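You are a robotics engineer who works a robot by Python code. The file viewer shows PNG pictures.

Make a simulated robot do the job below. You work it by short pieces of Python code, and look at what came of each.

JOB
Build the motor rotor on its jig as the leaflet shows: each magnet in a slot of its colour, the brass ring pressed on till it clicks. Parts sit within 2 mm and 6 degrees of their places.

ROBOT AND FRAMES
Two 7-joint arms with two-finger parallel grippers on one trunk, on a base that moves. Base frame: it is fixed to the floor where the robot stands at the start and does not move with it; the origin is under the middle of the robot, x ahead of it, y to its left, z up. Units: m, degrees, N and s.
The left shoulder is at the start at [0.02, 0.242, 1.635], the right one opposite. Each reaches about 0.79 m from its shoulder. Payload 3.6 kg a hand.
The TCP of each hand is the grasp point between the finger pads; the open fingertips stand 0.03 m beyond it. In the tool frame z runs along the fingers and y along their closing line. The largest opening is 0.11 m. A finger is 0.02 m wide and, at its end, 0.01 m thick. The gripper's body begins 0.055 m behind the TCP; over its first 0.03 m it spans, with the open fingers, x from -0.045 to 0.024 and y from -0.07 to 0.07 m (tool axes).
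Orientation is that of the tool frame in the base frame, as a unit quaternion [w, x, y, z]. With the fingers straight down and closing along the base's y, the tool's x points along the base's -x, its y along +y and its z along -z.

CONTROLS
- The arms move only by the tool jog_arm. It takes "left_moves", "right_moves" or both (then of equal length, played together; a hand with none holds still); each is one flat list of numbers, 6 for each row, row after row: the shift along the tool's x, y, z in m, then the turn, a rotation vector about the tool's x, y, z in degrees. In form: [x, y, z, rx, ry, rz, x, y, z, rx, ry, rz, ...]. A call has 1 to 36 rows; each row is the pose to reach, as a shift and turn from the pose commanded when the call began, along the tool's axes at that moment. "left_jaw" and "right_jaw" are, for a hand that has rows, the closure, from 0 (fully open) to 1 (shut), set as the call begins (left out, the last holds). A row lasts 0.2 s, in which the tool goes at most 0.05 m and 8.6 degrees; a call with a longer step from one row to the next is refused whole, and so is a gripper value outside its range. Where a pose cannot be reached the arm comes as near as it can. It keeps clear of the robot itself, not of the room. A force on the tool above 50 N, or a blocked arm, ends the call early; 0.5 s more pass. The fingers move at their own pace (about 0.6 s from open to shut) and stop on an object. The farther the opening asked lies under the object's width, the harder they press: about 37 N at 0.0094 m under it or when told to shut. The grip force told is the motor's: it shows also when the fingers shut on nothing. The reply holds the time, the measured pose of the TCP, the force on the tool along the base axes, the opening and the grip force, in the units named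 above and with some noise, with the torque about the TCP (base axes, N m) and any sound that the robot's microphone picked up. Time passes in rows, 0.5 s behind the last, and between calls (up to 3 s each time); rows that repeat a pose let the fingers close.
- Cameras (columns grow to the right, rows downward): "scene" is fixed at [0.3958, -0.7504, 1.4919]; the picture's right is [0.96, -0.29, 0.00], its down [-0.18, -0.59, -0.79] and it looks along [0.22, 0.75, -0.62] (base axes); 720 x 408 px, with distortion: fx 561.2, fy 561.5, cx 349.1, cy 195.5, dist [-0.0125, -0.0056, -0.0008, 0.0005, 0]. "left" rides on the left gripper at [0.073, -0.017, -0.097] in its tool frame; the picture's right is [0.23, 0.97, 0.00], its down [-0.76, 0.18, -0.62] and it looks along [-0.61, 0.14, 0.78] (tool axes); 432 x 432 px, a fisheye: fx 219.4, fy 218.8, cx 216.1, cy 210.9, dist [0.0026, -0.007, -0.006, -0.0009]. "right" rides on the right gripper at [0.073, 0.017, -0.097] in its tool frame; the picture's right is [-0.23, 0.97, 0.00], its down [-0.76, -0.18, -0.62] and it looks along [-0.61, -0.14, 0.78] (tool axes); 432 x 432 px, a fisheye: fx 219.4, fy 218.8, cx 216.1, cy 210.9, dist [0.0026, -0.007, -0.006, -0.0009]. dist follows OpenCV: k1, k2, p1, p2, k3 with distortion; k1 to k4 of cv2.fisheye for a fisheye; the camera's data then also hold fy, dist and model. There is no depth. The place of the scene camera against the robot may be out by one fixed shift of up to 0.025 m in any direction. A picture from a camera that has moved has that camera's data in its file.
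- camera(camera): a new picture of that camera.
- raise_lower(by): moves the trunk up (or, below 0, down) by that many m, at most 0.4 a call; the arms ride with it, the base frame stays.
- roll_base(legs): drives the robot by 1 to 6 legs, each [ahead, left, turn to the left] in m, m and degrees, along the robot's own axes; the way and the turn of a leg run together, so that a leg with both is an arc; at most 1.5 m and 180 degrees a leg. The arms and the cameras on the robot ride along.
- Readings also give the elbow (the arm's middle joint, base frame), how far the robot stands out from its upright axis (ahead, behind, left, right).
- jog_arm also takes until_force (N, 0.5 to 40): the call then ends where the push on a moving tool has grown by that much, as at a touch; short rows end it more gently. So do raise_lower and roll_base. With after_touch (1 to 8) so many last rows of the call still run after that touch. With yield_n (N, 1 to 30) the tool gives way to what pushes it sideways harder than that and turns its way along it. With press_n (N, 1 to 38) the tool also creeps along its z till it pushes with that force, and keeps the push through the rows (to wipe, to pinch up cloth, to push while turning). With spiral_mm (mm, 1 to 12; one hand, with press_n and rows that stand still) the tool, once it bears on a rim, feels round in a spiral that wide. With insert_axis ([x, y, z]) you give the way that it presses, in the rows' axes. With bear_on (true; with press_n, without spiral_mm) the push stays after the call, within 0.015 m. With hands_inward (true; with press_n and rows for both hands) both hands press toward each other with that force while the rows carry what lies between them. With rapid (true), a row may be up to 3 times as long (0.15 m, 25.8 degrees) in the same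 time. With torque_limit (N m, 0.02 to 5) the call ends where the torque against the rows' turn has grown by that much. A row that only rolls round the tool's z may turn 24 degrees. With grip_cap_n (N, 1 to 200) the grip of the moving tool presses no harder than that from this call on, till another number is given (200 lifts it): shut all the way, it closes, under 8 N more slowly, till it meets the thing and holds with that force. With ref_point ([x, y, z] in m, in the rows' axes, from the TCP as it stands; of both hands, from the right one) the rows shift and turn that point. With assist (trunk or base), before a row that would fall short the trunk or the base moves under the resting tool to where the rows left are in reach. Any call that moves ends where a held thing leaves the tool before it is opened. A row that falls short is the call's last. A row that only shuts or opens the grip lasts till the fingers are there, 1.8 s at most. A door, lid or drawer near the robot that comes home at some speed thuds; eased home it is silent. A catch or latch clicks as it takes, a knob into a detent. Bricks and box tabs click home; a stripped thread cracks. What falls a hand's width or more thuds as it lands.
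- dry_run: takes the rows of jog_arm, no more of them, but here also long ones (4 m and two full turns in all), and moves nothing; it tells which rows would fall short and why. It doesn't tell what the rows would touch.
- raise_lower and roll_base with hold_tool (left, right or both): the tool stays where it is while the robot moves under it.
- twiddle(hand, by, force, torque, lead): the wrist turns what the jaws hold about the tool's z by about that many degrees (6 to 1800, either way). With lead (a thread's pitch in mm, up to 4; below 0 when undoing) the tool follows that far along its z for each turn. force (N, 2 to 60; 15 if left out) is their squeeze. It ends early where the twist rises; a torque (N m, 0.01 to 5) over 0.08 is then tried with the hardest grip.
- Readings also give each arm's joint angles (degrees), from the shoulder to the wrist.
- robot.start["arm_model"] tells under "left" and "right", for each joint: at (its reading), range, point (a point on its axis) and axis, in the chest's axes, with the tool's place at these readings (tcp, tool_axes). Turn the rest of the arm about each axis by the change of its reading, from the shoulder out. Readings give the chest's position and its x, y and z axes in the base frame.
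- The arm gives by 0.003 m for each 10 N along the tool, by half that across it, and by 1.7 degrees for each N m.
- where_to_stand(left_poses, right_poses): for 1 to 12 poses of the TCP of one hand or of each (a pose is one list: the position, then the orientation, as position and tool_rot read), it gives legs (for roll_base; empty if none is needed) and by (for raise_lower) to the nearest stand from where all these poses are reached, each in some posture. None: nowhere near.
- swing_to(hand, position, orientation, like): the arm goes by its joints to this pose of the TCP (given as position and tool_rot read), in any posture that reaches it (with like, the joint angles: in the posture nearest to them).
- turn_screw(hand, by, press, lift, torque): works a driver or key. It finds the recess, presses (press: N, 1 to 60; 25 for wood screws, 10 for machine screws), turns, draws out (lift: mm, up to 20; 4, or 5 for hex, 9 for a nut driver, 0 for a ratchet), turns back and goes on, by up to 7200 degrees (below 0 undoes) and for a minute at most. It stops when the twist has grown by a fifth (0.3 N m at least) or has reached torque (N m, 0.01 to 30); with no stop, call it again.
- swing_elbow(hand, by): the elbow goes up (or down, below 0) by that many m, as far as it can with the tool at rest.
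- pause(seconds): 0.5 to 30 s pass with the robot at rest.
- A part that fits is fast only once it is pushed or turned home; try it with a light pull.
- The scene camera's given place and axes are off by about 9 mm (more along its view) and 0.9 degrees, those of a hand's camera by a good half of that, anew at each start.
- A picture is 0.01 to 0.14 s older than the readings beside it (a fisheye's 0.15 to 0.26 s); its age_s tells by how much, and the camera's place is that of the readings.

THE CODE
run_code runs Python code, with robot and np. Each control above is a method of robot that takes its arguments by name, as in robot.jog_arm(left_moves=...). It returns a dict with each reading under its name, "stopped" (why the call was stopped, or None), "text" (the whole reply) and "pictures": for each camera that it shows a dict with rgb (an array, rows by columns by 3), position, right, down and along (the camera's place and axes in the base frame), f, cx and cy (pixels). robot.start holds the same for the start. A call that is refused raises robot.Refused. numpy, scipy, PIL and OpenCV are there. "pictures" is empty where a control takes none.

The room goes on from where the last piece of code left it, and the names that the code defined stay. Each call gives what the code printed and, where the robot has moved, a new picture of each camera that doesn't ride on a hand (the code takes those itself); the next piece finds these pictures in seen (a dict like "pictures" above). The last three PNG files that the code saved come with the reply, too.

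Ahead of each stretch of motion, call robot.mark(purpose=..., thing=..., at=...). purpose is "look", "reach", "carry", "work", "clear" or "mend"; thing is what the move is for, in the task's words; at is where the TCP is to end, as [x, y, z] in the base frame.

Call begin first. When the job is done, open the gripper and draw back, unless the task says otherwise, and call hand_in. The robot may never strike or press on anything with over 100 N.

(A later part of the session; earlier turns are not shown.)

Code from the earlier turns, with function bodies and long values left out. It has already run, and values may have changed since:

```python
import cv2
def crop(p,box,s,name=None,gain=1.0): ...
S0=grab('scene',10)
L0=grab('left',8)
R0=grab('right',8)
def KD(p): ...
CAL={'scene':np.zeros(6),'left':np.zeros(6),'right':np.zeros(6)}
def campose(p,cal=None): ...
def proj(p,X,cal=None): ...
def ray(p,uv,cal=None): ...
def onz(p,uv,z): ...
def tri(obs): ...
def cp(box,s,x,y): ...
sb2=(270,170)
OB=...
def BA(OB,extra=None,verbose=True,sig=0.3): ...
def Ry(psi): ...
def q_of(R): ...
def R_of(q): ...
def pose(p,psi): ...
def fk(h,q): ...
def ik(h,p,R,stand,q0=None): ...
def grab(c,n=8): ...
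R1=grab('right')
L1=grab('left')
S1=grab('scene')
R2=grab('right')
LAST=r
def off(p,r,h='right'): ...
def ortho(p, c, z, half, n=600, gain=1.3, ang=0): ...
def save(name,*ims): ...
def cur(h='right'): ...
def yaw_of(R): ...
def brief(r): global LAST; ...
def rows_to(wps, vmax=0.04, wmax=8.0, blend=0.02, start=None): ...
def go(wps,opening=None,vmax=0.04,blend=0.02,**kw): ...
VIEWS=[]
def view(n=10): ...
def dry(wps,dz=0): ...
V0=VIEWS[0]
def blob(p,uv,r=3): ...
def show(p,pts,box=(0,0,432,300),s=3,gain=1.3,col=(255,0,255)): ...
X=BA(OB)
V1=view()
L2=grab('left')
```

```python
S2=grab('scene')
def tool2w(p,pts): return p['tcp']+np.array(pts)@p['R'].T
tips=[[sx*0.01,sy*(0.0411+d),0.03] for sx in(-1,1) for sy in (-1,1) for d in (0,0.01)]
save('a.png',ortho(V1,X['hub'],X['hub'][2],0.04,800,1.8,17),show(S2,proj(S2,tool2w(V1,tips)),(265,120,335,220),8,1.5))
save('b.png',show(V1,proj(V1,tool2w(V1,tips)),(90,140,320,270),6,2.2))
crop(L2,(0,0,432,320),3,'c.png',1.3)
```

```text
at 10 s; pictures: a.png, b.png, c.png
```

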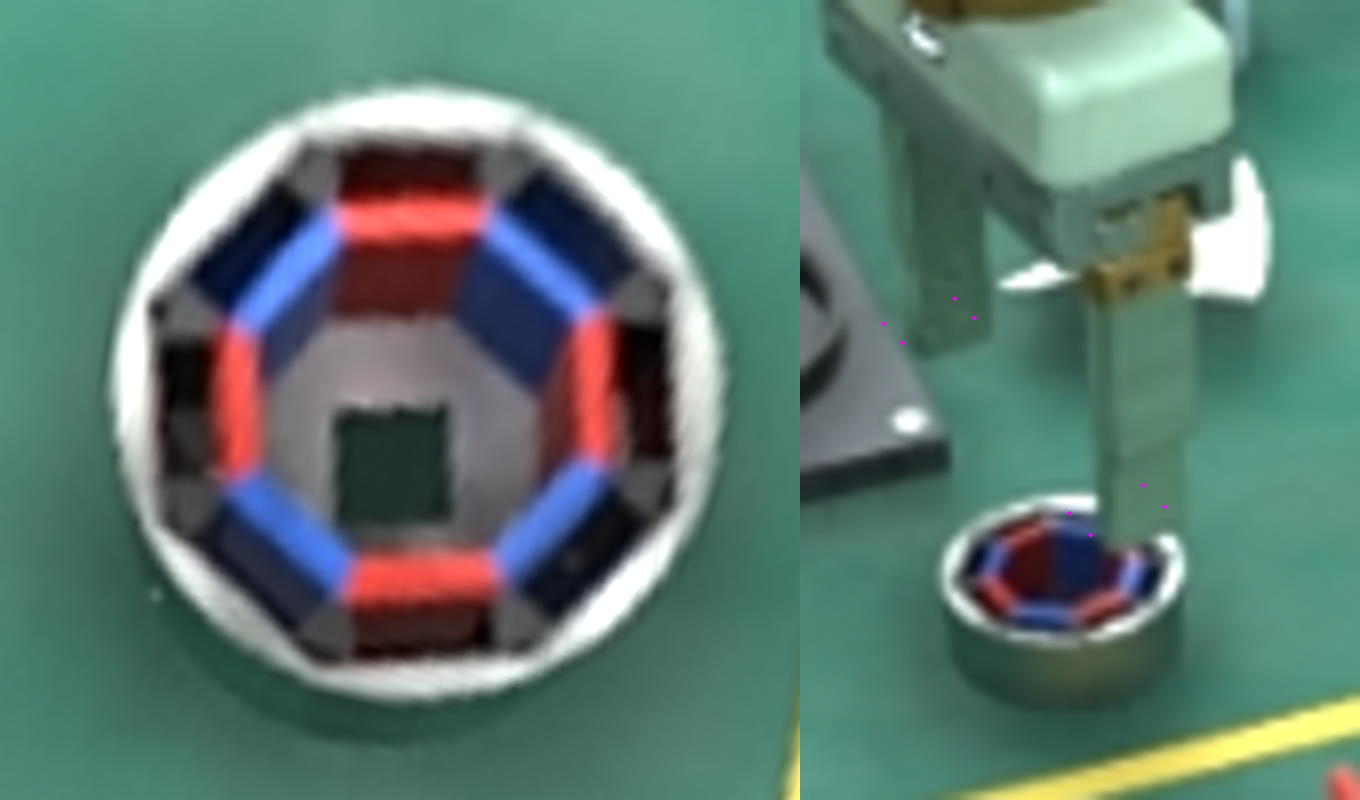

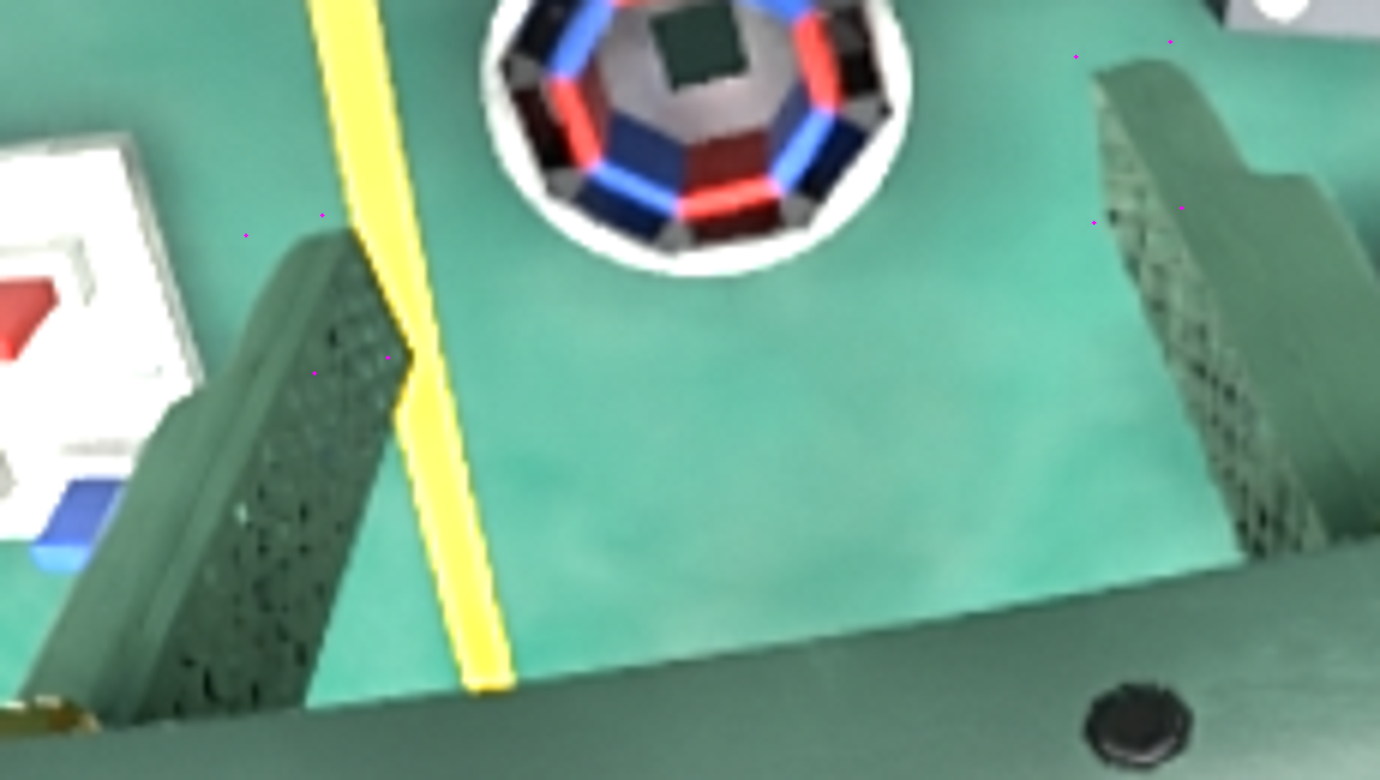

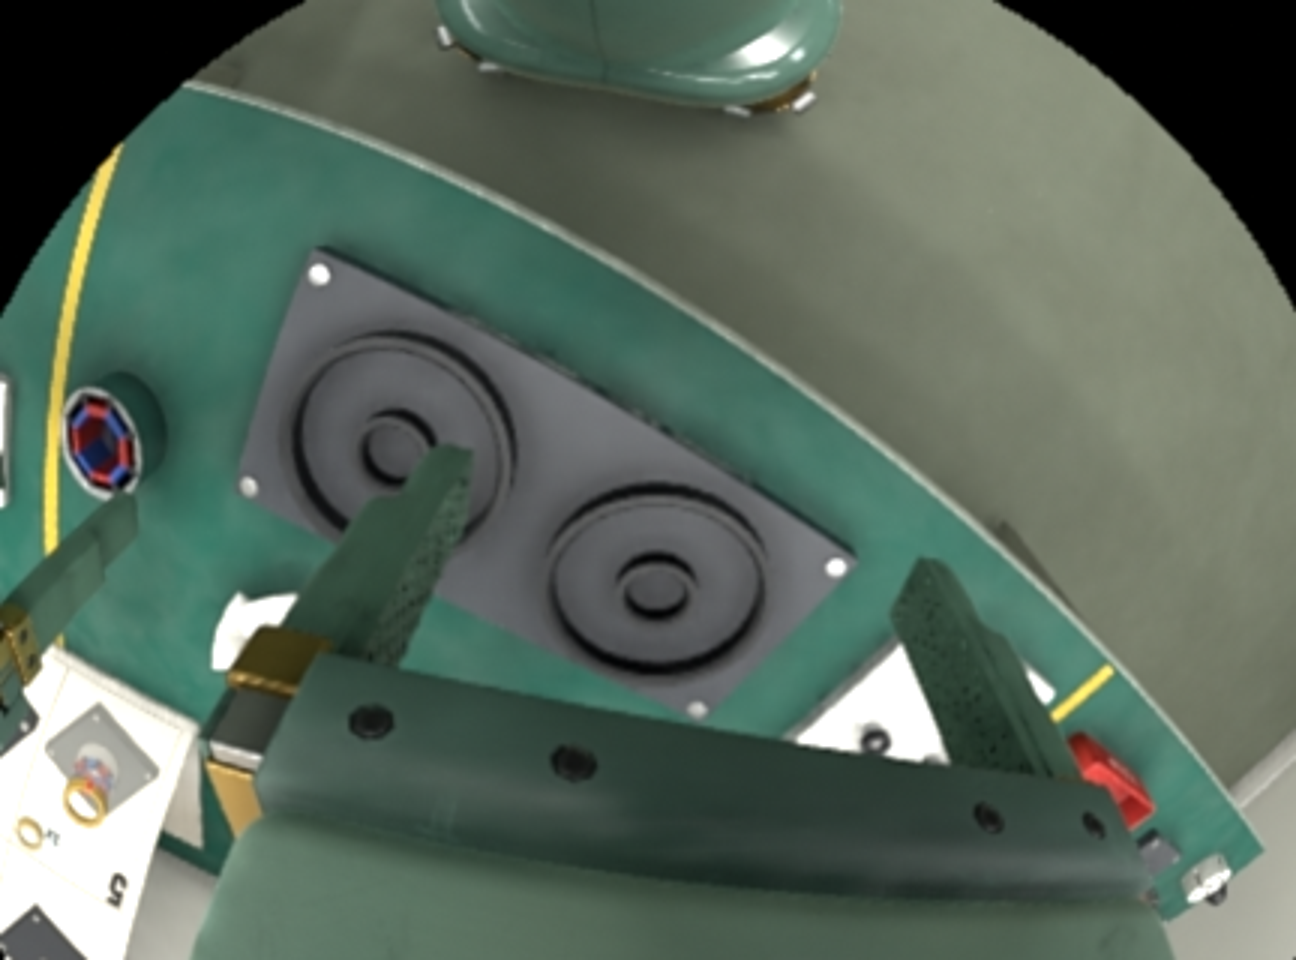

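```python
from scipy.ndimage import map_coordinates, gaussian_filter1d
PAR={};PRI={}
def addp(k,v,s,mu=None):
    v=np.atleast_1d(np.array(v,float));PAR[k]=v.copy();PRI[k]=(v.copy() if mu is None else np.atleast_1d(np.array(mu,float)),np.ones_like(v)*s)
class Trk(dict):
    def __init__(s,d): super().__init__(d);s.used=set()
    def __getitem__(s,k): s.used.add(k);return super().__getitem__(k)
GR={}
def solve(names=None,free=None,it=6):
    names=list(GR) if names is None else names;dep={}
    for g in names:
        t=Trk(PAR);GR[g](t);dep[g]=[k for k in t.used if free is None or k in free]
    ks=sorted(set(sum(dep.values(),[])));ix={};n=0
    for k in ks: ix[k]=n;n+=len(PAR[k])
    for _ in range(it):
        Hh=np.zeros((n,n));b=np.zeros(n)
        for k in ks:
            i=np.arange(len(PAR[k]))+ix[k];Hh[i,i]+=1/PRI[k][1]**2;b[i]+=(PAR[k]-PRI[k][0])/PRI[k][1]**2
        for g in names:
            r=GR[g](PAR);J=[];I=[]
            if not len(r) or not dep[g]: continue
            for k in dep[g]:
                for j in range(len(PAR[k])):
                    PAR[k][j]+=1e-6;J.append((GR[g](PAR)-r)/1e-6);PAR[k][j]-=1e-6;I.append(ix[k]+j)
            J=np.array(J).T;w=1/(1+(r/2)**2) if _>0 or 'e:' in g else np.ones(len(r))
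            Hh[np.ix_(I,I)]+=J.T@(J*w[:,None]);b[I]+=J.T@(w*r)
        d=-np.linalg.solve(Hh,b)
        for k in ks: PAR[k]+=d[ix[k]:ix[k]+len(PAR[k])]
    sd=np.sqrt(np.diag(np.linalg.inv(Hh)));return {k:sd[ix[k]:ix[k]+len(PAR[k])] for k in ks}
addp('scene',CAL['scene'],np.array([.015]*3+[.012]*3),np.zeros(6))
for c in('left','right'): addp(c,np.zeros(6),np.array([.004]*3+[.008]*3))
def rv(v): return cv2.Rodrigues(np.asarray(v,float))[0]
MR=np.array([[-0.2257,0.9742,0.0001],[-0.7630,-0.1768,-0.6218],[-0.6057,-0.1403,0.7832]]).T;U_,_,V_=np.linalg.svd(MR);MR=U_@V_;MT=np.array([0.073,0.017,-0.097])
def reg(p,name,st=0.0008,sr=0.002):
    p['id']=name;R=np.stack([p['right'],p['down'],p['along']],1);U,_,Vt=np.linalg.svd(R);p['R0']=U@Vt;p['t0']=np.array(p['position'])
    if p['cam']=='right' and 'tcp' in p: p['R0']=p['R']@MR;p['t0']=p['tcp']+p['R']@MT
    if p['cam']!='scene': addp('d'+name,np.zeros(6),np.array([st]*3+[sr]*3))
def campose(p,P=None):
    P=PAR if P is None else P;c=P[p['cam']];t,R=p['t0'],p['R0']
    if p['cam']!='scene' and p['id']!='tool':
        d=P['d'+p['id']];D=rv(d[3:]);o=p.get('tcp',t);t=o+D@(t-o)+d[:3];R=D@R
    return t+R@c[:3],R@rv(c[3:])
R0['tcp']=np.array(robot.start['right_position']);R0['R']=Ry(0);R2['tcp']=np.array([0.5073,0.0108,1.1083]);R2['R']=R_of([0,-0.215,0.977,0])
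for nm in ['S0','S1','S2','R2','V0','V1']: reg(globals()[nm],nm)
for nm in ['L0','R0','L1','L2']: reg(globals()[nm],nm,0.002,0.003)
TOOL={k:V1[k] for k in('f','fy','cx','cy','dist','model','cam')};TOOL.update(id='tool',t0=MT,R0=MR)
def t2w(p,pts,P=None):
    P=PAR if P is None else P;d=P['d'+p['id']];return p['tcp']+d[:3]+np.array(pts)@(rv(d[3:])@p['R']).T
def place(o,pts):
    pts=np.array(pts,float);c,s=np.cos(o[3]),np.sin(o[3]);return np.stack([o[0]+c*pts[...,0]-s*pts[...,1],o[1]+s*pts[...,0]+c*pts[...,1],o[2]+pts[...,2]],-1)
def addpts(name,p,fn,uv,s=0.3):
    uv=np.array(uv,float);GR['p:'+name+p['id']]=lambda P:((proj(p,fn(P),P)-uv)/s).ravel()
addp('jig',[.534,-.2255,.806,.1],1);addp('jig_s',.047,.002);addp('fj',[.48,.29,.802,.1],1);addp('fj_s',[.05,.119],.01)
SG={'s_nl':(-1,1),'s_fl':(1,1),'s_fr':(1,-1),'s_nr':(-1,-1),'s_a':(-1,-1),'s_b':(1,-1),'s_c':(1,1),'s_d':(-1,1)}
def screw(k,P):
    if len(k)==4: return place(P['jig'],[SG[k][0]*P['jig_s'][0],SG[k][1]*P['jig_s'][0],0])
    return place(P['fj'],[SG[k][0]*P['fj_s'][0],SG[k][1]*P['fj_s'][1],0])
def addscrew(p,k,uv=None):
    if uv is None:
        Xk=screw(k,PAR);rr=0.0045/np.linalg.norm(Xk-p['t0'])*p['f']+1.5;uv=blob(p,blob(p,proj(p,Xk),rr+2),rr)
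    addpts(k,p,lambda P:screw(k,P),uv,0.2)
for k in SG:
    for p,uv in OB[k]: addscrew(p,k,uv)
addp('fw',0.0093,0.002);addp('fy',0.0,0.0005);addp('fz',0.03,0.0005)
def tipc(P,op): return np.array([[sx*P['fw'][0],sy*(op/2+P['fy'][0]),P['fz'][0]] for sy in(-1,1) for sx in(1,-1)])
addpts('f82',TOOL,lambda P:tipc(P,0.0822),[cp((90,140),6,*u) for u in[(352,228),(412,355),(1090,73),(1108,228)]],0.5)
addpts('f110',TOOL,lambda P:tipc(P,0.11),[cp((70,130),4,*u) for u in[(248,209),(289,289),(891,75),(898,178)]],0.5)
addpts('fS',S2,lambda P:t2w(V1,tipc(P,0.0822)[2:],P),[cp((265,120),8,*u) for u in[(120,358),(192,338)]],0.5)
solve()
for k in['s_a','s_b']: addscrew(V1,k)
for k in['s_a','s_b','s_c','s_d']: addscrew(L2,k)
sd=solve()
# edges
def chan(p,kind):
    a=p['rgb']
    return {'lum':lambda:a.mean(2),'max':lambda:a.max(2),'min':lambda:a.min(2),'R':lambda:a[...,0],'G':lambda:a[...,1],'B':lambda:a[...,2]}[kind]()
ED={}
def addedges(name,p,fn,kind,sign,w=2.0,thr=6,s=0.5,mask=None,img=None):
    # fn(P)->(points, tangents, outward dirs); sign: +1 brighter outward, -1 darker outward, 0 either
    Xs,Ts,Os=fn(PAR);uv=proj(p,Xs);t=proj(p,Xs+1e-4*Ts)-uv;t/=np.linalg.norm(t,axis=1)[:,None]
    nn=np.stack([t[:,1],-t[:,0]],1);nn*=np.sign(((proj(p,Xs+1e-4*Os)-uv)*nn).sum(1))[:,None]
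    d=np.arange(-w-1,w+1.01,0.1);q=uv[:,None,None]+d[None,:,None,None]*nn[:,None,None]+np.linspace(-1,1,5)[None,None,:,None]*t[:,None,None]
    src=p if img is None else img
    def pr(a): return gaussian_filter1d(map_coordinates(a,[q[...,1],q[...,0]],order=3,mode='nearest').mean(2),4,axis=1,order=1)*10
    if kind=='col': g=np.sqrt(sum(pr(src['rgb'][...,c])**2 for c in range(3)))
    else: g=pr(chan(src,kind));g=g*sign if sign else np.abs(g)
    g=g[:,10:-10];d=d[10:-10];i=g.argmax(1);ok=(i>0)&(i<len(d)-1)&(g.max(1)>thr)
    if mask is not None: ok&=mask(uv,Xs)
    m=uv+d[i][:,None]*nn;key='e:'+name+src['id'];ED[key]=(src,m[ok])
    GR[key]=lambda P:((proj(p,fn(P)[0][ok],P)-m[ok])*nn[ok]).sum(1)/s
    return key
def rotz(o,v): return place([0,0,0,o[3]],v)
def circ(o,r,z,n=48):
    a=np.arange(n)*2*np.pi/n;O=np.stack([np.cos(a),np.sin(a),0*a],1);return place(o,O*r+[0,0,z]),rotz(o,np.cross([0,0,1],O)),rotz(o,O)
def poly(o,r,z,n,ts):
    a=np.repeat(np.arange(n)*2*np.pi/n,len(ts));O=np.stack([np.cos(a),np.sin(a),0*a],1);Tn=np.cross([0,0,1],O)
    return place(o,O*r+Tn*np.tile(ts,n)[:,None]+[0,0,z]),rotz(o,Tn),rotz(o,O)
def joints(o,r,z):
    a=(np.arange(8)+.5)*np.pi/4;O=np.stack([np.cos(a),np.sin(a),0*a],1);Tn=np.cross([0,0,1],O)*((-1)**np.arange(8))[:,None]
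    return place(o,O*r+[0,0,z]),rotz(o,O),rotz(o,Tn)
addp('hd',[.0305,.0255,.020,.0160,.0062],.003);addp('hz',[0,-.02,-.025],.005)
ts=np.array([-.0045,-.0015,.0015,.0045])
def addhub(p,key,w=2.0,parts='oaijs',mask=None,img=None):
    kw=dict(w=w,mask=mask,img=img);ks=[]
    if 'o' in parts: ks.append(addedges(key+'o',p,lambda P:circ(P[key],P['hd'][0],0),'R',-1,**kw))
    if 'a' in parts: ks.append(addedges(key+'a',p,lambda P:poly(P[key],P['hd'][1],0,8,ts),'G',1,**kw))
    if 'i' in parts:
        ks.append(addedges(key+'m',p,lambda P:poly(P[key],P['hd'][2],P['hz'][0],8,ts),'max',-1,**kw))
        ks.append(addedges(key+'i',p,lambda P:poly(P[key],P['hd'][3],P['hz'][0],8,ts),'max',1,**kw))
    if 'j' in parts: ks.append(addedges(key+'j',p,lambda P:joints(P[key],0.0195,P['hz'][0]),'R',-1,**kw))
    if 's' in parts: ks.append(addedges(key+'s',p,lambda P:poly(P[key],P['hd'][4],P['hz'][1],4,ts*.8),'R',1,**kw))
    return ks
h0=tri([(V1,(619/3-.5,461/3-.5)),(V0,(637/3-.5,318/3-.5)),(S0,cp(sb2,8,223,170))])[0];print(h0)
addp('hub0',np.r_[h0,np.radians(18.5)],1)
for w in(3,1.5):
    addhub(V1,'hub0',w)
    for p in(V0,R2,S1,L2,R0): addhub(p,'hub0',1.5,'oaj')
    sd=solve()
def rep(sd,ks=None):
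    for k in (sd if ks is None else ks): print(k,(PAR[k]*1000).round(2),'+-',(sd[k]*1000).round(2))
rep(sd)
print({g:(len(GR[g](PAR)),round(float(np.sqrt(np.mean(GR[g](PAR)**2))),2)) for g in GR if 'p:s' not in g or np.abs(GR[g](PAR)).max()>1.5})
def showe(p,box,s,gain=1.5): return show(p,np.vstack([m for q,m in ED.values() if q is p]),box,s,gain)
save('a.png',showe(V1,(160,105,255,200),9))
```

```text
[0.5599 0.0916 0.8183]
dL0 [ 0.42 -0.88  1.23  1.5  -1.    1.39] +- [1.43 1.43 1.27 2.23 2.55 1.93]
dL1 [ 0.58 -0.24  0.49  0.11 -1.18  0.02] +- [1.45 1.49 1.34 2.57 2.61 2.09]
dL2 [-0.04 -1.45  0.03 -3.3  -0.06  0.29] +- [1.33 1.36 1.26 2.33 2.5  1.96]
dR0 [ 1.92 -0.12 -0.04 -0.17 -0.89 -0.05] +- [1.14 1.2  1.06 2.19 2.61 1.67]
dR2 [-0.55  0.31  0.05  1.94  1.13  0.16] +- [0.6  0.55 0.54 1.45 1.7  1.22]
dV0 [-0.15 -0.48 -0.37 -1.76  0.78 -1.27] +- [0.6  0.54 0.55 1.44 1.71 1.22]
dV1 [ 0.23  0.66  0.05  0.47 -0.7  -0.35] +- [0.6  0.55 0.66 1.85 1.82 1.42]
fj [476.61 286.33 810.2  100.8 ] +- [0.92 1.02 1.34 2.55]
fj_s [ 50.08 117.2 ] +- [0.18 0.42]
fw [9.49] +- [0.16]
fy [0.46] +- [0.32]
fz [30.11] +- [0.49]
hd [29.47 25.18 19.33 15.42  6.25] +- [0.11 0.1  0.11 0.1  0.16]
hub0 [560.33  91.17 819.06 328.55] +- [0.78 0.58 1.29 6.64]
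hz [ -0.21 -17.91 -25.  ] +- [0.21 0.67 5.  ]
jig [ 528.59 -225.08  812.49  100.33] +- [1.07 1.08 1.42 2.87]
jig_s [46.97] +- [0.18]
left [-10.45   3.07  -6.48  -2.36  -3.83 -18.49] +- [1.57 1.74 1.62 3.34 3.   2.73]
right [ 3.59  2.9   2.52  1.68 -0.79 -1.73] +- [0.39 0.5  0.98 2.51 2.35 2.  ]
scene [  9.86   9.64 -13.73   0.13   7.74  -6.49] +- [2.98 2.64 3.67 2.38 2.72 2.75]
{'p:f82tool': (8, 0.68), 'p:f110tool': (8, 0.93), 'p:fSS2': (4, 0.89), 'e:hub0oV1': (48, 0.54), 'e:hub0aV1': (32, 1.05), 'e:hub0mV1': (32, 0.84), 'e:hub0iV1': (32, 0.6), 'e:hub0jV1': (8, 1.51), 'e:hub0sV1': (12, 0.21), 'e:hub0oV0': (48, 0.31), 'e:hub0aV0': (31, 0.65), 'e:hub0jV0': (7, 1.04), 'e:hub0oR2': (48, 0.4), 'e:hub0aR2': (32, 0.47), 'e:hub0jR2': (7, 1.74), 'e:hub0oS1': (48, 0.46), 'e:hub0aS1': (32, 0.46), 'e:hub0jS1': (8, 1.72), 'e:hub0oL2': (43, 0.62), 'e:hub0aL2': (32, 0.72), 'e:hub0jL2': (8, 1.77), 'e:hub0oR0': (48, 0.38), 'e:hub0aR0': (32, 0.52), 'e:hub0jR0': (8, 1.4)}
at 10 s; pictures: a.png
```

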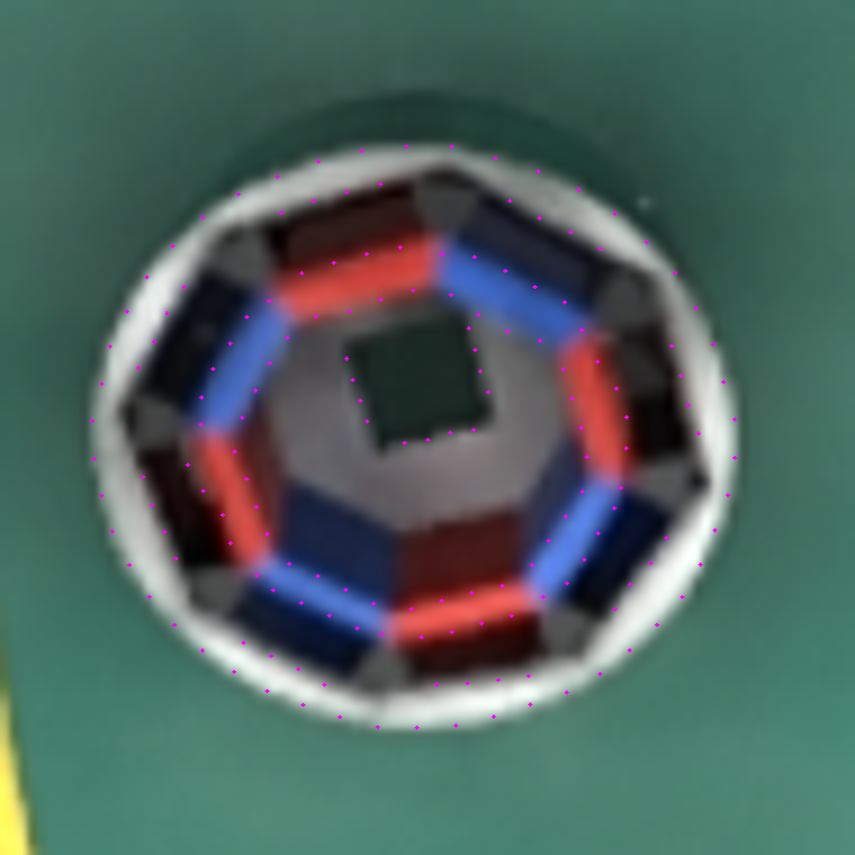

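```python
h=PAR['hub0']
save('a.png',show(S1,np.vstack([proj(S1,circ(h,.0293,z,32)[0]) for z in(0,-.022)]),(275,175,320,215),16),show(V1,np.vstack([proj(V1,circ(h,.0293,z,32)[0]) for z in(-.022,)]),(165,110,250,190),8))
def grid(a,half,step=0.005):
    a=a.copy();n=a.shape[0]
    for g in np.arange(-int(half/step),int(half/step)+1)*step:
        i=int(round((n-1)/2+g/half*n/2))
        if 0<=i<n: a[i,::4]=(255,255,0);a[::4,i]=(255,255,0)
    return a
save('b.png',grid(ortho(V1,h,h[2],0.032,640,1.8,np.degrees(h[3])),.032),grid(ortho(V1,h,h[2]-.018,0.032,640,1.8,np.degrees(h[3])),.032))
```

```text
at 10 s; pictures: a.png, b.png
```

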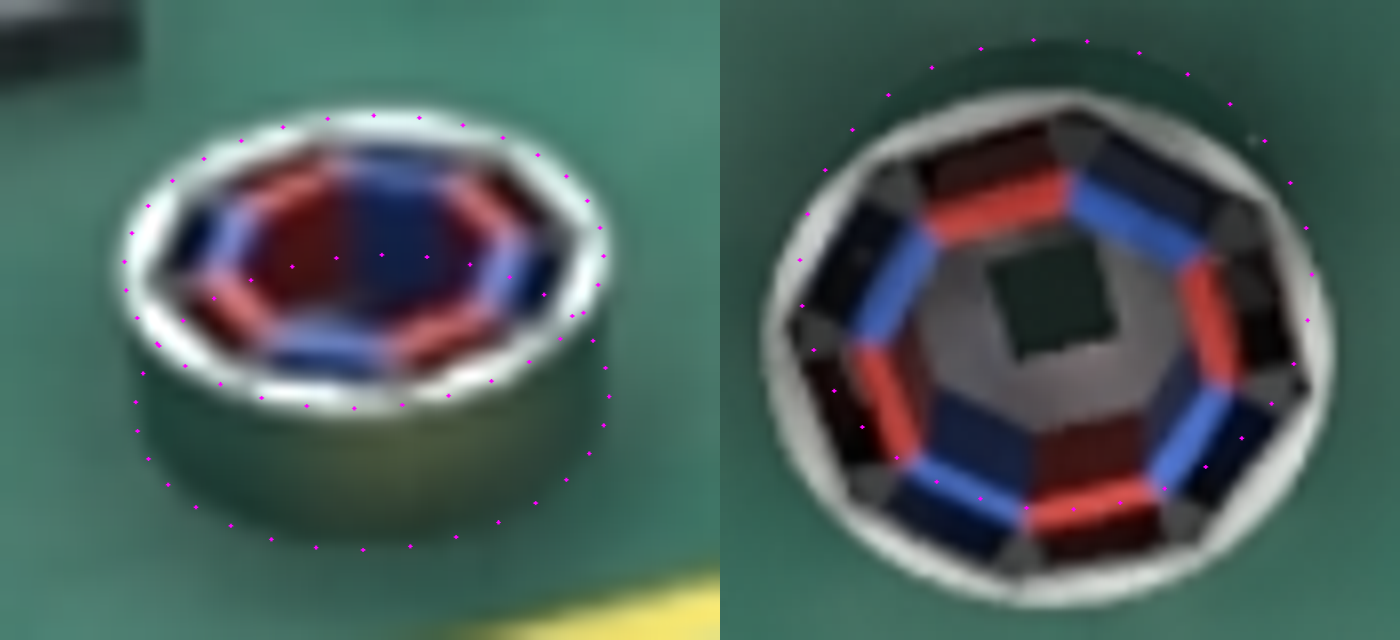

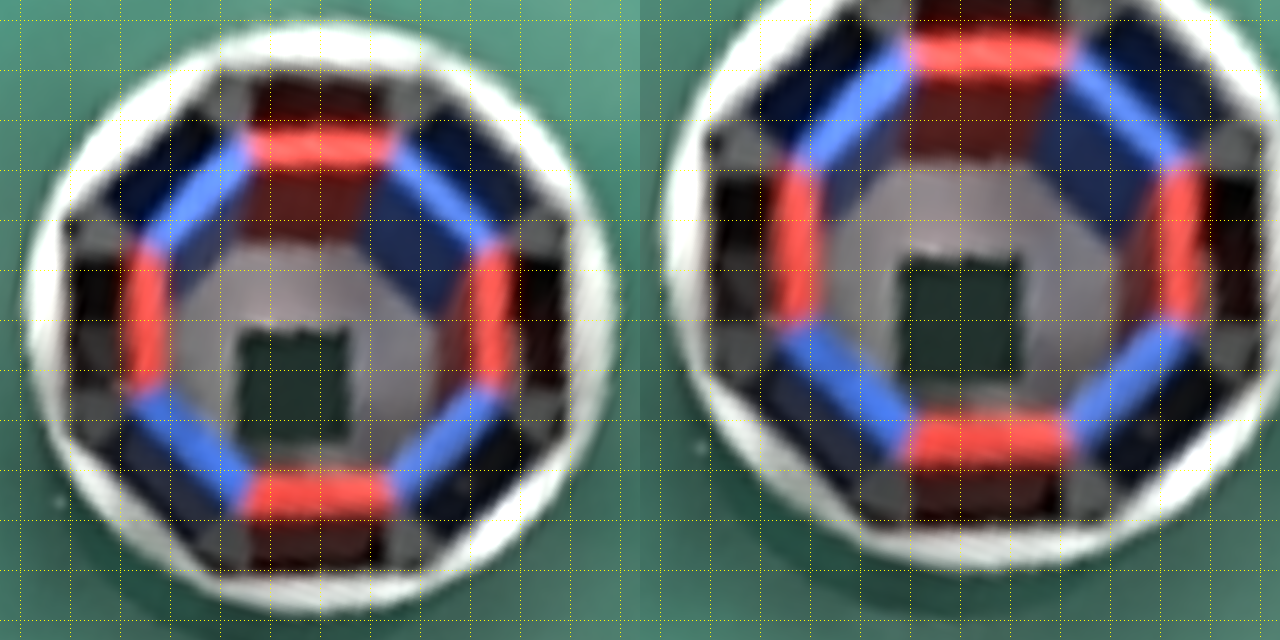

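```python
robot.mark(purpose='reach',thing='rotor hub',at=[0.560,0.091,0.833])
go([([0.5601,0.0908,0.862],18.8),([0.5601,0.0908,0.833],18.8)],vmax=0.025,blend=0.01)
def newview(n=10):
    p=view(n);reg(p,'V%d'%(len(VIEWS)-1));return p
def w2t(p,Xw,P=None):
    P=PAR if P is None else P;d=P['d'+p['id']];return (np.array(Xw)-p['tcp']-d[:3])@(rv(d[3:])@p['R'])
for g in list(GR):
    if g.startswith('e:hub0j'): del GR[g],ED[g]
V=newview()
for w in(3,1.5): addhub(V,'hub0',w,'oai');sd=solve()
rep(sd,['right','hub0','hd','d'+V['id']]);print(w2t(V,PAR['hub0'][:3]))
save('a.png',showe(V,(90,110,320,270),5))
```

```text
t 10.7 p [0.5598 0.0928 0.8321] yaw 18.53 z [ 0.0003 -0.002 ] F [0.9, 0.1, -0.2] T [-0.02, -0.01, -0.02] open 0.0822 0.1 q [23.8, -4.6, -13.9, 59.5, 30.9, -98.2, 50.8] chest 1.3701 L [0.4023, 0.3043, 0.9338] None ["right joints allow a turn about the tool's z of: [40.0, -240.0]"]
view 2 [ 0.0725  0.0155 -0.0972] [-0.6074 -0.1399  0.782 ]
right [ 3.52  2.94  2.41  1.84 -0.31 -1.71] +- [0.36 0.47 0.97 2.15 2.19 1.97]
hub0 [560.53  91.65 818.5  333.71] +- [0.67 0.47 1.13 8.76]
hd [29.53 25.2  19.34 15.52  6.26] +- [0.1  0.09 0.08 0.07 0.16]
dV2 [-0.28 -0.95  0.3  -0.49  0.29  0.09] +- [0.51 0.47 0.57 1.89 1.9  1.99]
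[-0.0009 -0.0005  0.0139]
at 11 s; pictures: scene, a.png
```

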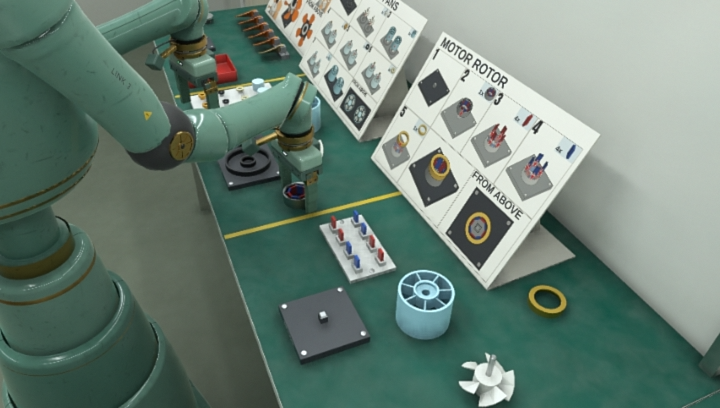

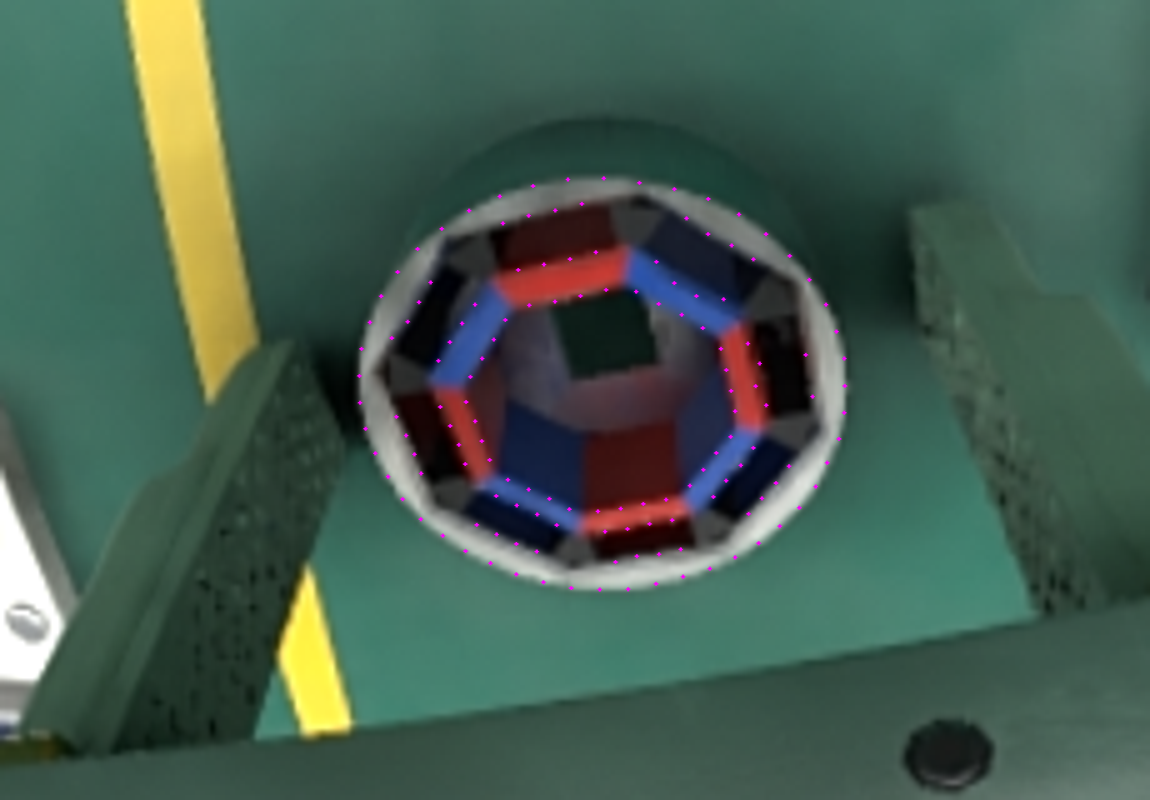

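```python
def camtcp(p):
    R=np.stack([p['right'],p['down'],p['along']],1);U,_,Vt=np.linalg.svd(R);R=U@Vt@MR.T;return np.array(p['position'])-R@MT,R
for p in [R0,R1,R2]+VIEWS:
    t,R=camtcp(p);print(t,round(yaw_of(R),2),R[:2,2],p.get('tcp'))
l=grab('left',1);print(L2['position'],L2['along'],l['position'],l['along'])
brief(robot.jog_arm(right_moves=[0,0,0,0,0,0],right_jaw=1.0,grip_cap_n=30))
l=grab('left',1);print(l['position'],l['along'])
V=newview();t,R=camtcp(V);print(t,round(yaw_of(R),2),R[:2,2])
crop(V,(90,110,320,270),5,'a.png',1.5)
```

```text
[ 0.3653 -0.1901  1.1083] 0.0 [-0.0006  0.0001] [ 0.364  -0.1901  1.1074]
[0.5069 0.0116 1.1081] 24.84 [-0.      0.0003] None
[0.5067 0.0116 1.1086] 24.83 [-0.0005  0.0009] [0.5073 0.0108 1.1083]
[0.5565 0.0976 1.108 ] 17.08 [ 0.0019 -0.0002] [0.5573 0.0967 1.1086]
[0.5581 0.0969 0.8891] 17.16 [0.0034 0.0024] [0.5576 0.0958 0.889 ]
[0.5609 0.0916 0.8325] 18.51 [ 0.0021 -0.0005] [0.5598 0.0928 0.8321]
[0.3429 0.2598 1.0309] [ 0.4918  0.3847 -0.7811] [0.343  0.2592 1.0295] [ 0.4892  0.3846 -0.7828]
t 11.9 p [0.5598 0.093  0.832 ] yaw 18.53 z [ 0.0003 -0.002 ] F [-1.9, 0.2, 0.6] T [0.03, 0.06, 0.0] open 0.0578 27.5 q [23.9, -4.7, -13.9, 59.3, 30.8, -98.2, 50.8] chest 1.3701 L [0.4021, 0.3042, 0.9338] None ["right joints allow a turn about the tool's z of: [40.0, -240.0]"]
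[0.3429 0.2591 1.0295] [ 0.4892  0.3846 -0.7827]
view 3 [ 0.0724  0.0155 -0.0972] [-0.607  -0.141   0.7821]
[0.561  0.0918 0.8323] 18.47 [ 0.002  -0.0014]
at 12 s; pictures: scene, a.png
```

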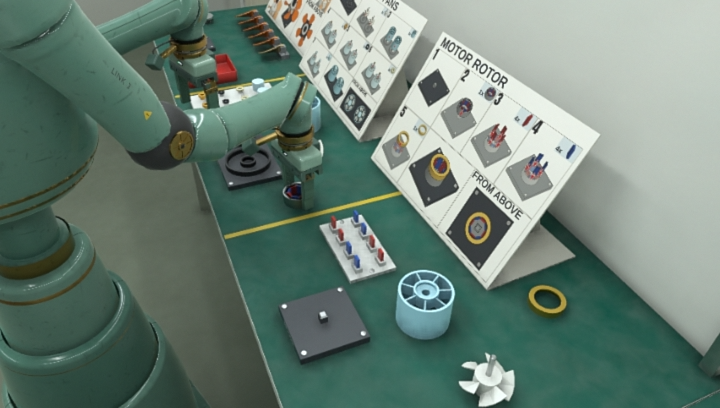

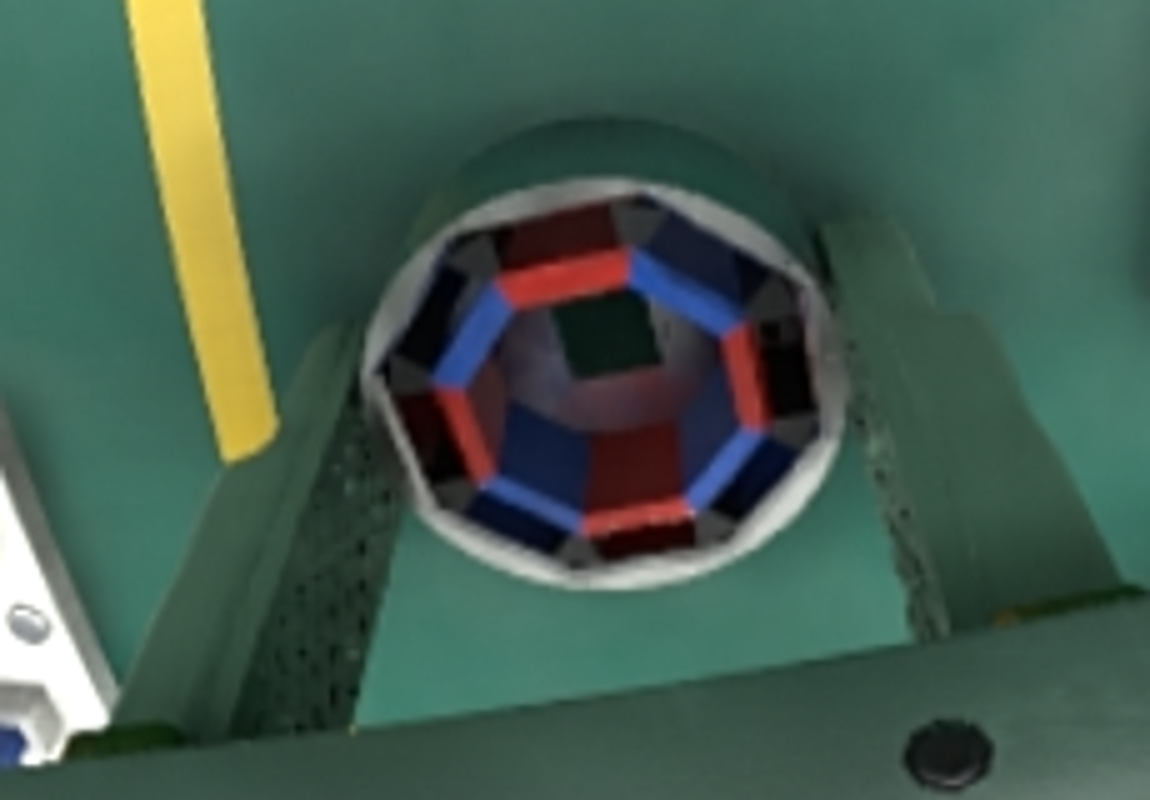

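```python
def reg(p,name,st=0.0003,sr=0.0008):
    p['id']=name;R=np.stack([p['right'],p['down'],p['along']],1);U,_,Vt=np.linalg.svd(R);p['R0']=U@Vt;p['t0']=np.array(p['position'])
    if p['cam']=='right':
        if 'tcp' in p and 'tcp_r' not in p: p['tcp_r']=p['tcp']
        p['tcp'],p['R']=camtcp(p)
    if p['cam']!='scene': addp('d'+name,np.zeros(6),np.array([st]*3+[sr]*3))
for p in [L0,R0,L1,L2,R2]+VIEWS: reg(p,p['id'])
sd=solve();rep(sd)
def newview(n=10):
    p=grab('right',n);p['tcp']=cur()[0];p['open']=LAST['right_opening'];p['q']=LAST['right_joint angles'];VIEWS.append(p);reg(p,'V%d'%(len(VIEWS)-1))
    print(p['id'],'true',p['tcp'],'yaw %.2f'%yaw_of(p['R']),'tilt',p['R'][:2,2],'true-read',((p['tcp']-p['tcp_r'])*1000).round(1));return p
J=PAR['jig'].copy();ya=np.degrees(J[3])-0.5
robot.mark(purpose='carry',thing='rotor hub',at=[float(J[0]),float(J[1]),0.846])
go([([0.5598,0.093,0.882],18.5),([J[0],J[1],0.882],ya),([J[0],J[1],0.866],ya)])
V=newview()
save('a.png',show(V,[proj(V,screw(k,PAR)) for k in SG if len(k)==4],(0,0,432,320),3,1.5))
```

```text
dL0 [-0.01  0.22  0.28  0.85 -0.29  0.02] +- [0.28 0.28 0.27 0.67 0.7  0.68]
dL1 [ 0.11  0.12  0.05  0.42 -0.42 -0.02] +- [0.27 0.27 0.29 0.67 0.69 0.74]
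dL2 [ 0.02 -0.37 -0.28 -1.38  0.18  0.13] +- [0.28 0.27 0.27 0.7  0.74 0.69]
dR0 [ 0.2   0.06 -0.08  0.24 -0.27 -0.54] +- [0.27 0.27 0.27 0.68 0.73 0.67]
dR2 [-0.11  0.16 -0.02  1.02  0.36 -0.46] +- [0.24 0.23 0.23 0.64 0.69 0.6 ]
dV0 [ 0.12 -0.48  0.23 -1.23  0.01  0.68] +- [0.24 0.23 0.24 0.64 0.71 0.61]
dV1 [ 0.24  0.03 -0.09 -0.01 -0.1   0.1 ] +- [0.2  0.19 0.22 0.78 0.78 0.71]
dV2 [-0.57  0.29 -0.08 -0.03  0.14  0.02] +- [0.23 0.2  0.23 0.79 0.79 0.8 ]
fj [477.2  287.16 810.44 100.47] +- [0.5  0.42 0.98 1.51]
fj_s [ 50.15 117.36] +- [0.11 0.19]
fw [9.55] +- [0.15]
fy [0.71] +- [0.3]
fz [30.13] +- [0.49]
hd [29.55 25.22 19.37 15.54  6.26] +- [0.06 0.07 0.07 0.06 0.16]
hub0 [560.93  91.78 819.1  331.6 ] +- [0.48 0.23 0.93 8.5 ]
hz [ -0.02 -17.68 -25.  ] +- [0.13 0.65 5.  ]
jig [ 528.95 -225.29  812.34   99.08] +- [0.68 0.39 1.04 1.98]
jig_s [47.12] +- [0.1]
left [-11.73   2.2   -7.97  -8.02  -2.27 -18.77] +- [0.79 0.93 0.94 1.99 1.57 1.47]
right [ 3.82  2.64  1.7  -0.74 -1.91 -2.38] +- [0.2  0.39 0.9  1.18 1.02 1.18]
scene [  9.72   9.48 -16.27   0.38   8.51  -6.24] +- [2.25 2.44 2.29 2.24 2.03 2.4 ]
t 14.5 p [ 0.5289 -0.2283  0.8657] yaw 5.39 z [0. 0.] F [0.1, -0.6, -2.3] T [-0.01, 0.0, -0.02] open 0.0578 27.2 q [-7.3, 13.1, 20.1, 97.9, 53.1, -114.3, 39.8] chest 1.3698 L [0.4025, 0.304, 0.9334] None ["right joints allow a turn about the tool's z of: [80.0, -240.0]"]
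V4 true [ 0.5282 -0.2269  0.8668] yaw 5.30 tilt [ 0.002  -0.0003] true-read [-0.7  1.4  1.1]
at 15 s; pictures: scene, a.png
```

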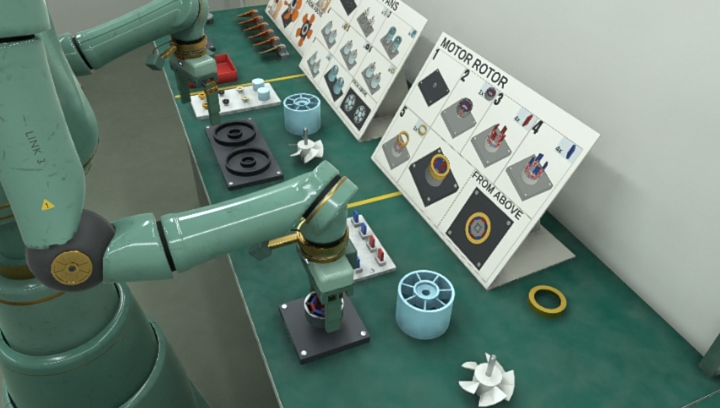

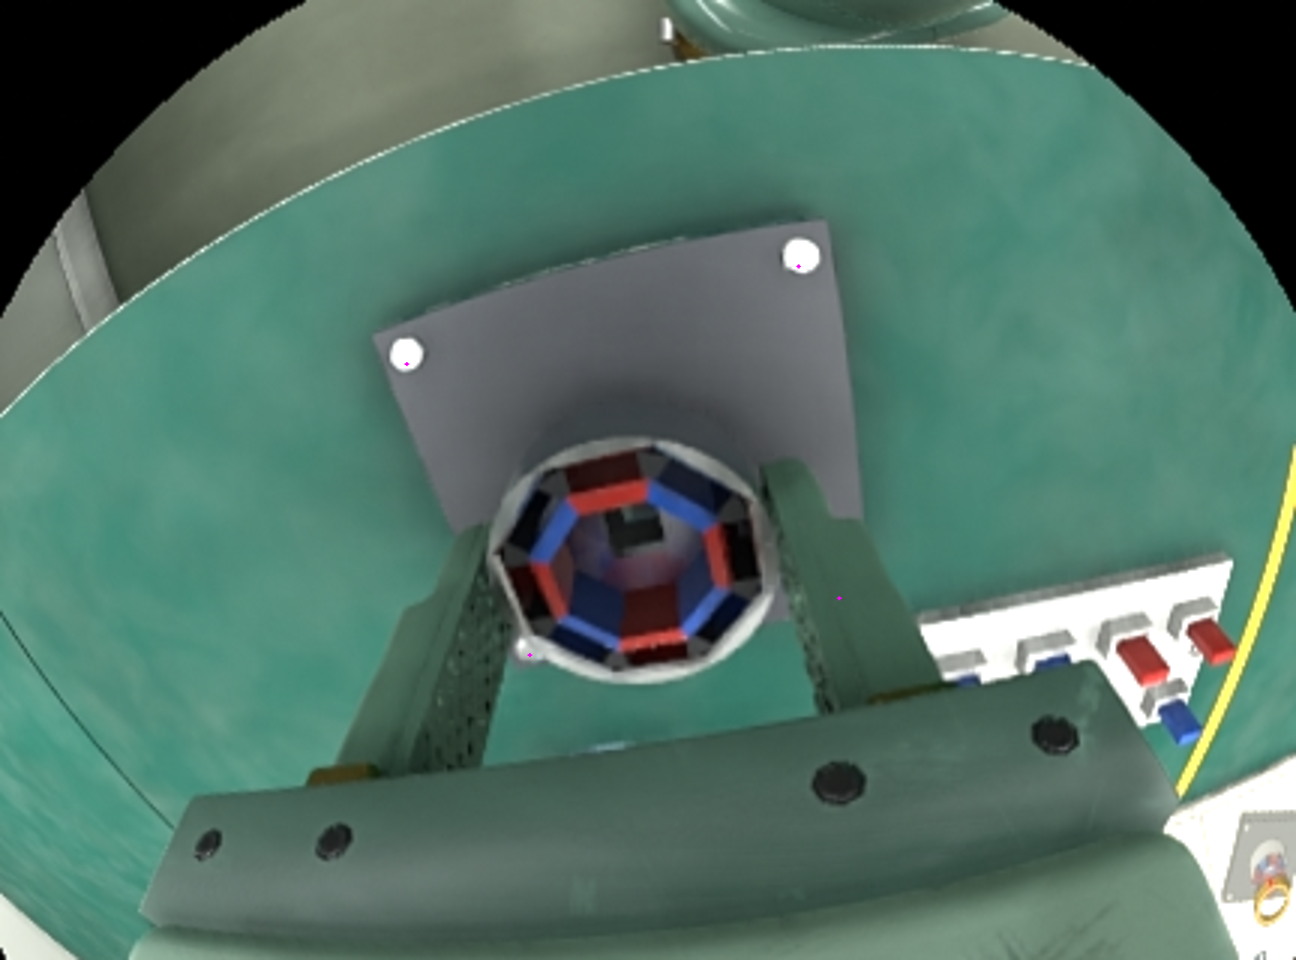

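```python
V4=V;S3=grab('scene');reg(S3,'S3')
for k in['s_nl','s_nr']: addscrew(V4,k)
for p in [R2]+VIEWS: PRI['d'+p['id']]=(np.zeros(6),np.array([.0008]*3+[.002]*3))
for p in [R0,L0,L1,L2]: PRI['d'+p['id']]=(np.zeros(6),np.array([.0012]*3+[.002]*3))
sd=solve()
addp('hub1',np.r_[t2w(V4,[-.001,0,.0139]),np.radians(5.8)],1)
addp('jp',[.055,-.0015],.002)
def plate(P): return poly(P['jig'],P['jp'][0],P['jp'][1],4,np.linspace(-.038,.038,12))
for w in(3,1.5):
    addhub(V4,'hub1',w,'oai')
    addedges('plate',V4,plate,'R',-1,w,4,mask=lambda uv,Xs:uv[:,1]<165)
    sd=solve()
rep(sd)
print({g:(len(GR[g](PAR)),round(float(np.sqrt(np.mean(GR[g](PAR)**2))),2)) for g in GR if 'V4' in g})
for p in [R0,R2]+VIEWS: print(p['id'],((p['tcp_r']-p['tcp'])*1000).round(1),(PAR['d'+p['id']]*1000).round(1))
print('hub in tool',w2t(V4,PAR['hub1'][:3]),'jig-hub',PAR['jig']-PAR['hub1'])
save('a.png',showe(V4,(110,60,300,240),5))
save('b.png',ortho(V4,PAR['jig'],PAR['jig'][2]+.0105,0.02,500,3,5.7),show(S3,np.vstack([proj(S3,circ(PAR['hub1'],.0293,z,32)[0]) for z in(0,-.022)]),(275,275,375,375),5))
```

```text
dL0 [-0.19  0.25  1.08  1.24 -0.36  0.6 ] +- [0.92 0.93 0.83 1.56 1.73 1.4 ]
dL1 [ 0.61  0.2   0.05  0.45 -0.97 -0.19] +- [0.92 0.94 0.9  1.71 1.74 1.54]
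dL2 [ 0.15 -1.12 -0.48 -2.35  0.04  0.15] +- [0.89 0.88 0.81 1.63 1.74 1.42]
dR0 [ 0.37  0.67 -0.18  0.88 -0.27 -0.76] +- [0.76 0.77 0.76 1.58 1.78 1.31]
dR2 [-0.11  0.33 -0.09  1.97  0.22 -1.36] +- [0.56 0.49 0.47 1.37 1.65 1.1 ]
dV0 [ 0.4  -0.44  0.14 -1.22  0.17  0.03] +- [0.57 0.49 0.5  1.36 1.67 1.11]
dV1 [-0.26  0.01 -0.18  0.02 -0.21 -0.03] +- [0.44 0.42 0.45 1.84 1.81 1.38]
dV2 [-1.43  0.24  0.13 -0.27  0.36  0.09] +- [0.47 0.43 0.48 1.89 1.9  1.99]
dV4 [ 0.97 -0.1  -0.22 -0.41  0.54 -0.22] +- [0.57 0.55 0.55 1.87 1.88 1.58]
fj [477.3  287.14 810.07  97.41] +- [0.77 0.75 1.12 1.97]
fj_s [ 50.09 117.17] +- [0.13 0.3 ]
fw [9.51] +- [0.16]
fy [0.54] +- [0.31]
fz [30.12] +- [0.49]
hd [29.48 25.15 19.37 15.53  6.25] +- [0.08 0.07 0.07 0.06 0.16]
hub0 [560.37  91.73 818.87 329.8 ] +- [0.63 0.43 1.05 8.64]
hub1 [ 529.95 -227.03  852.98   89.53] +- [ 0.74  0.57  1.11 11.54]
hz [ -0.03 -17.77 -25.  ] +- [0.1  0.66 5.  ]
jig [ 527.39 -224.71  812.65   96.92] +- [0.75 0.58 1.13 2.22]
jig_s [47.01] +- [0.13]
jp [54.69 -2.2 ] +- [0.2  0.49]
left [-10.07   3.68  -6.3   -2.95  -6.14 -16.55] +- [1.22 1.46 1.31 2.97 2.4  2.1 ]
right [ 4.    3.1   2.37  3.11 -3.48 -0.98] +- [0.31 0.45 0.95 1.9  1.79 1.65]
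scene [  6.58   9.05 -14.16  -0.44  10.63  -4.17] +- [2.51 2.46 2.68 2.27 2.35 2.54]
{'p:s_nlV4': (2, 0.19), 'p:s_nrV4': (2, 0.1), 'e:hub1oV4': (42, 0.81), 'e:hub1aV4': (32, 1.65), 'e:hub1mV4': (32, 1.18), 'e:hub1iV4': (31, 0.73), 'e:plateV4': (23, 1.0)}
R0 [-1.3 -0.  -0.9] [ 0.4  0.7 -0.2  0.9 -0.3 -0.8]
R2 [ 0.6 -0.8 -0.3] [-0.1  0.3 -0.1  2.   0.2 -1.4]
V0 [ 0.8 -0.9  0.6] [ 0.4 -0.4  0.1 -1.2  0.2  0. ]
V1 [-0.5 -1.1 -0.1] [-0.3  0.  -0.2  0.  -0.2 -0. ]
V2 [-1.1  1.2 -0.4] [-1.4  0.2  0.1 -0.3  0.4  0.1]
V3 [-1.2  1.2 -0.3] [0. 0. 0. 0. 0. 0.]
V4 [ 0.7 -1.4 -1.1] [ 1.  -0.1 -0.2 -0.4  0.5 -0.2]
hub in tool [-0.0008 -0.0001  0.0136] jig-hub [-0.0026  0.0023 -0.0403  0.0074]
at 15 s; pictures: a.png, b.png
```

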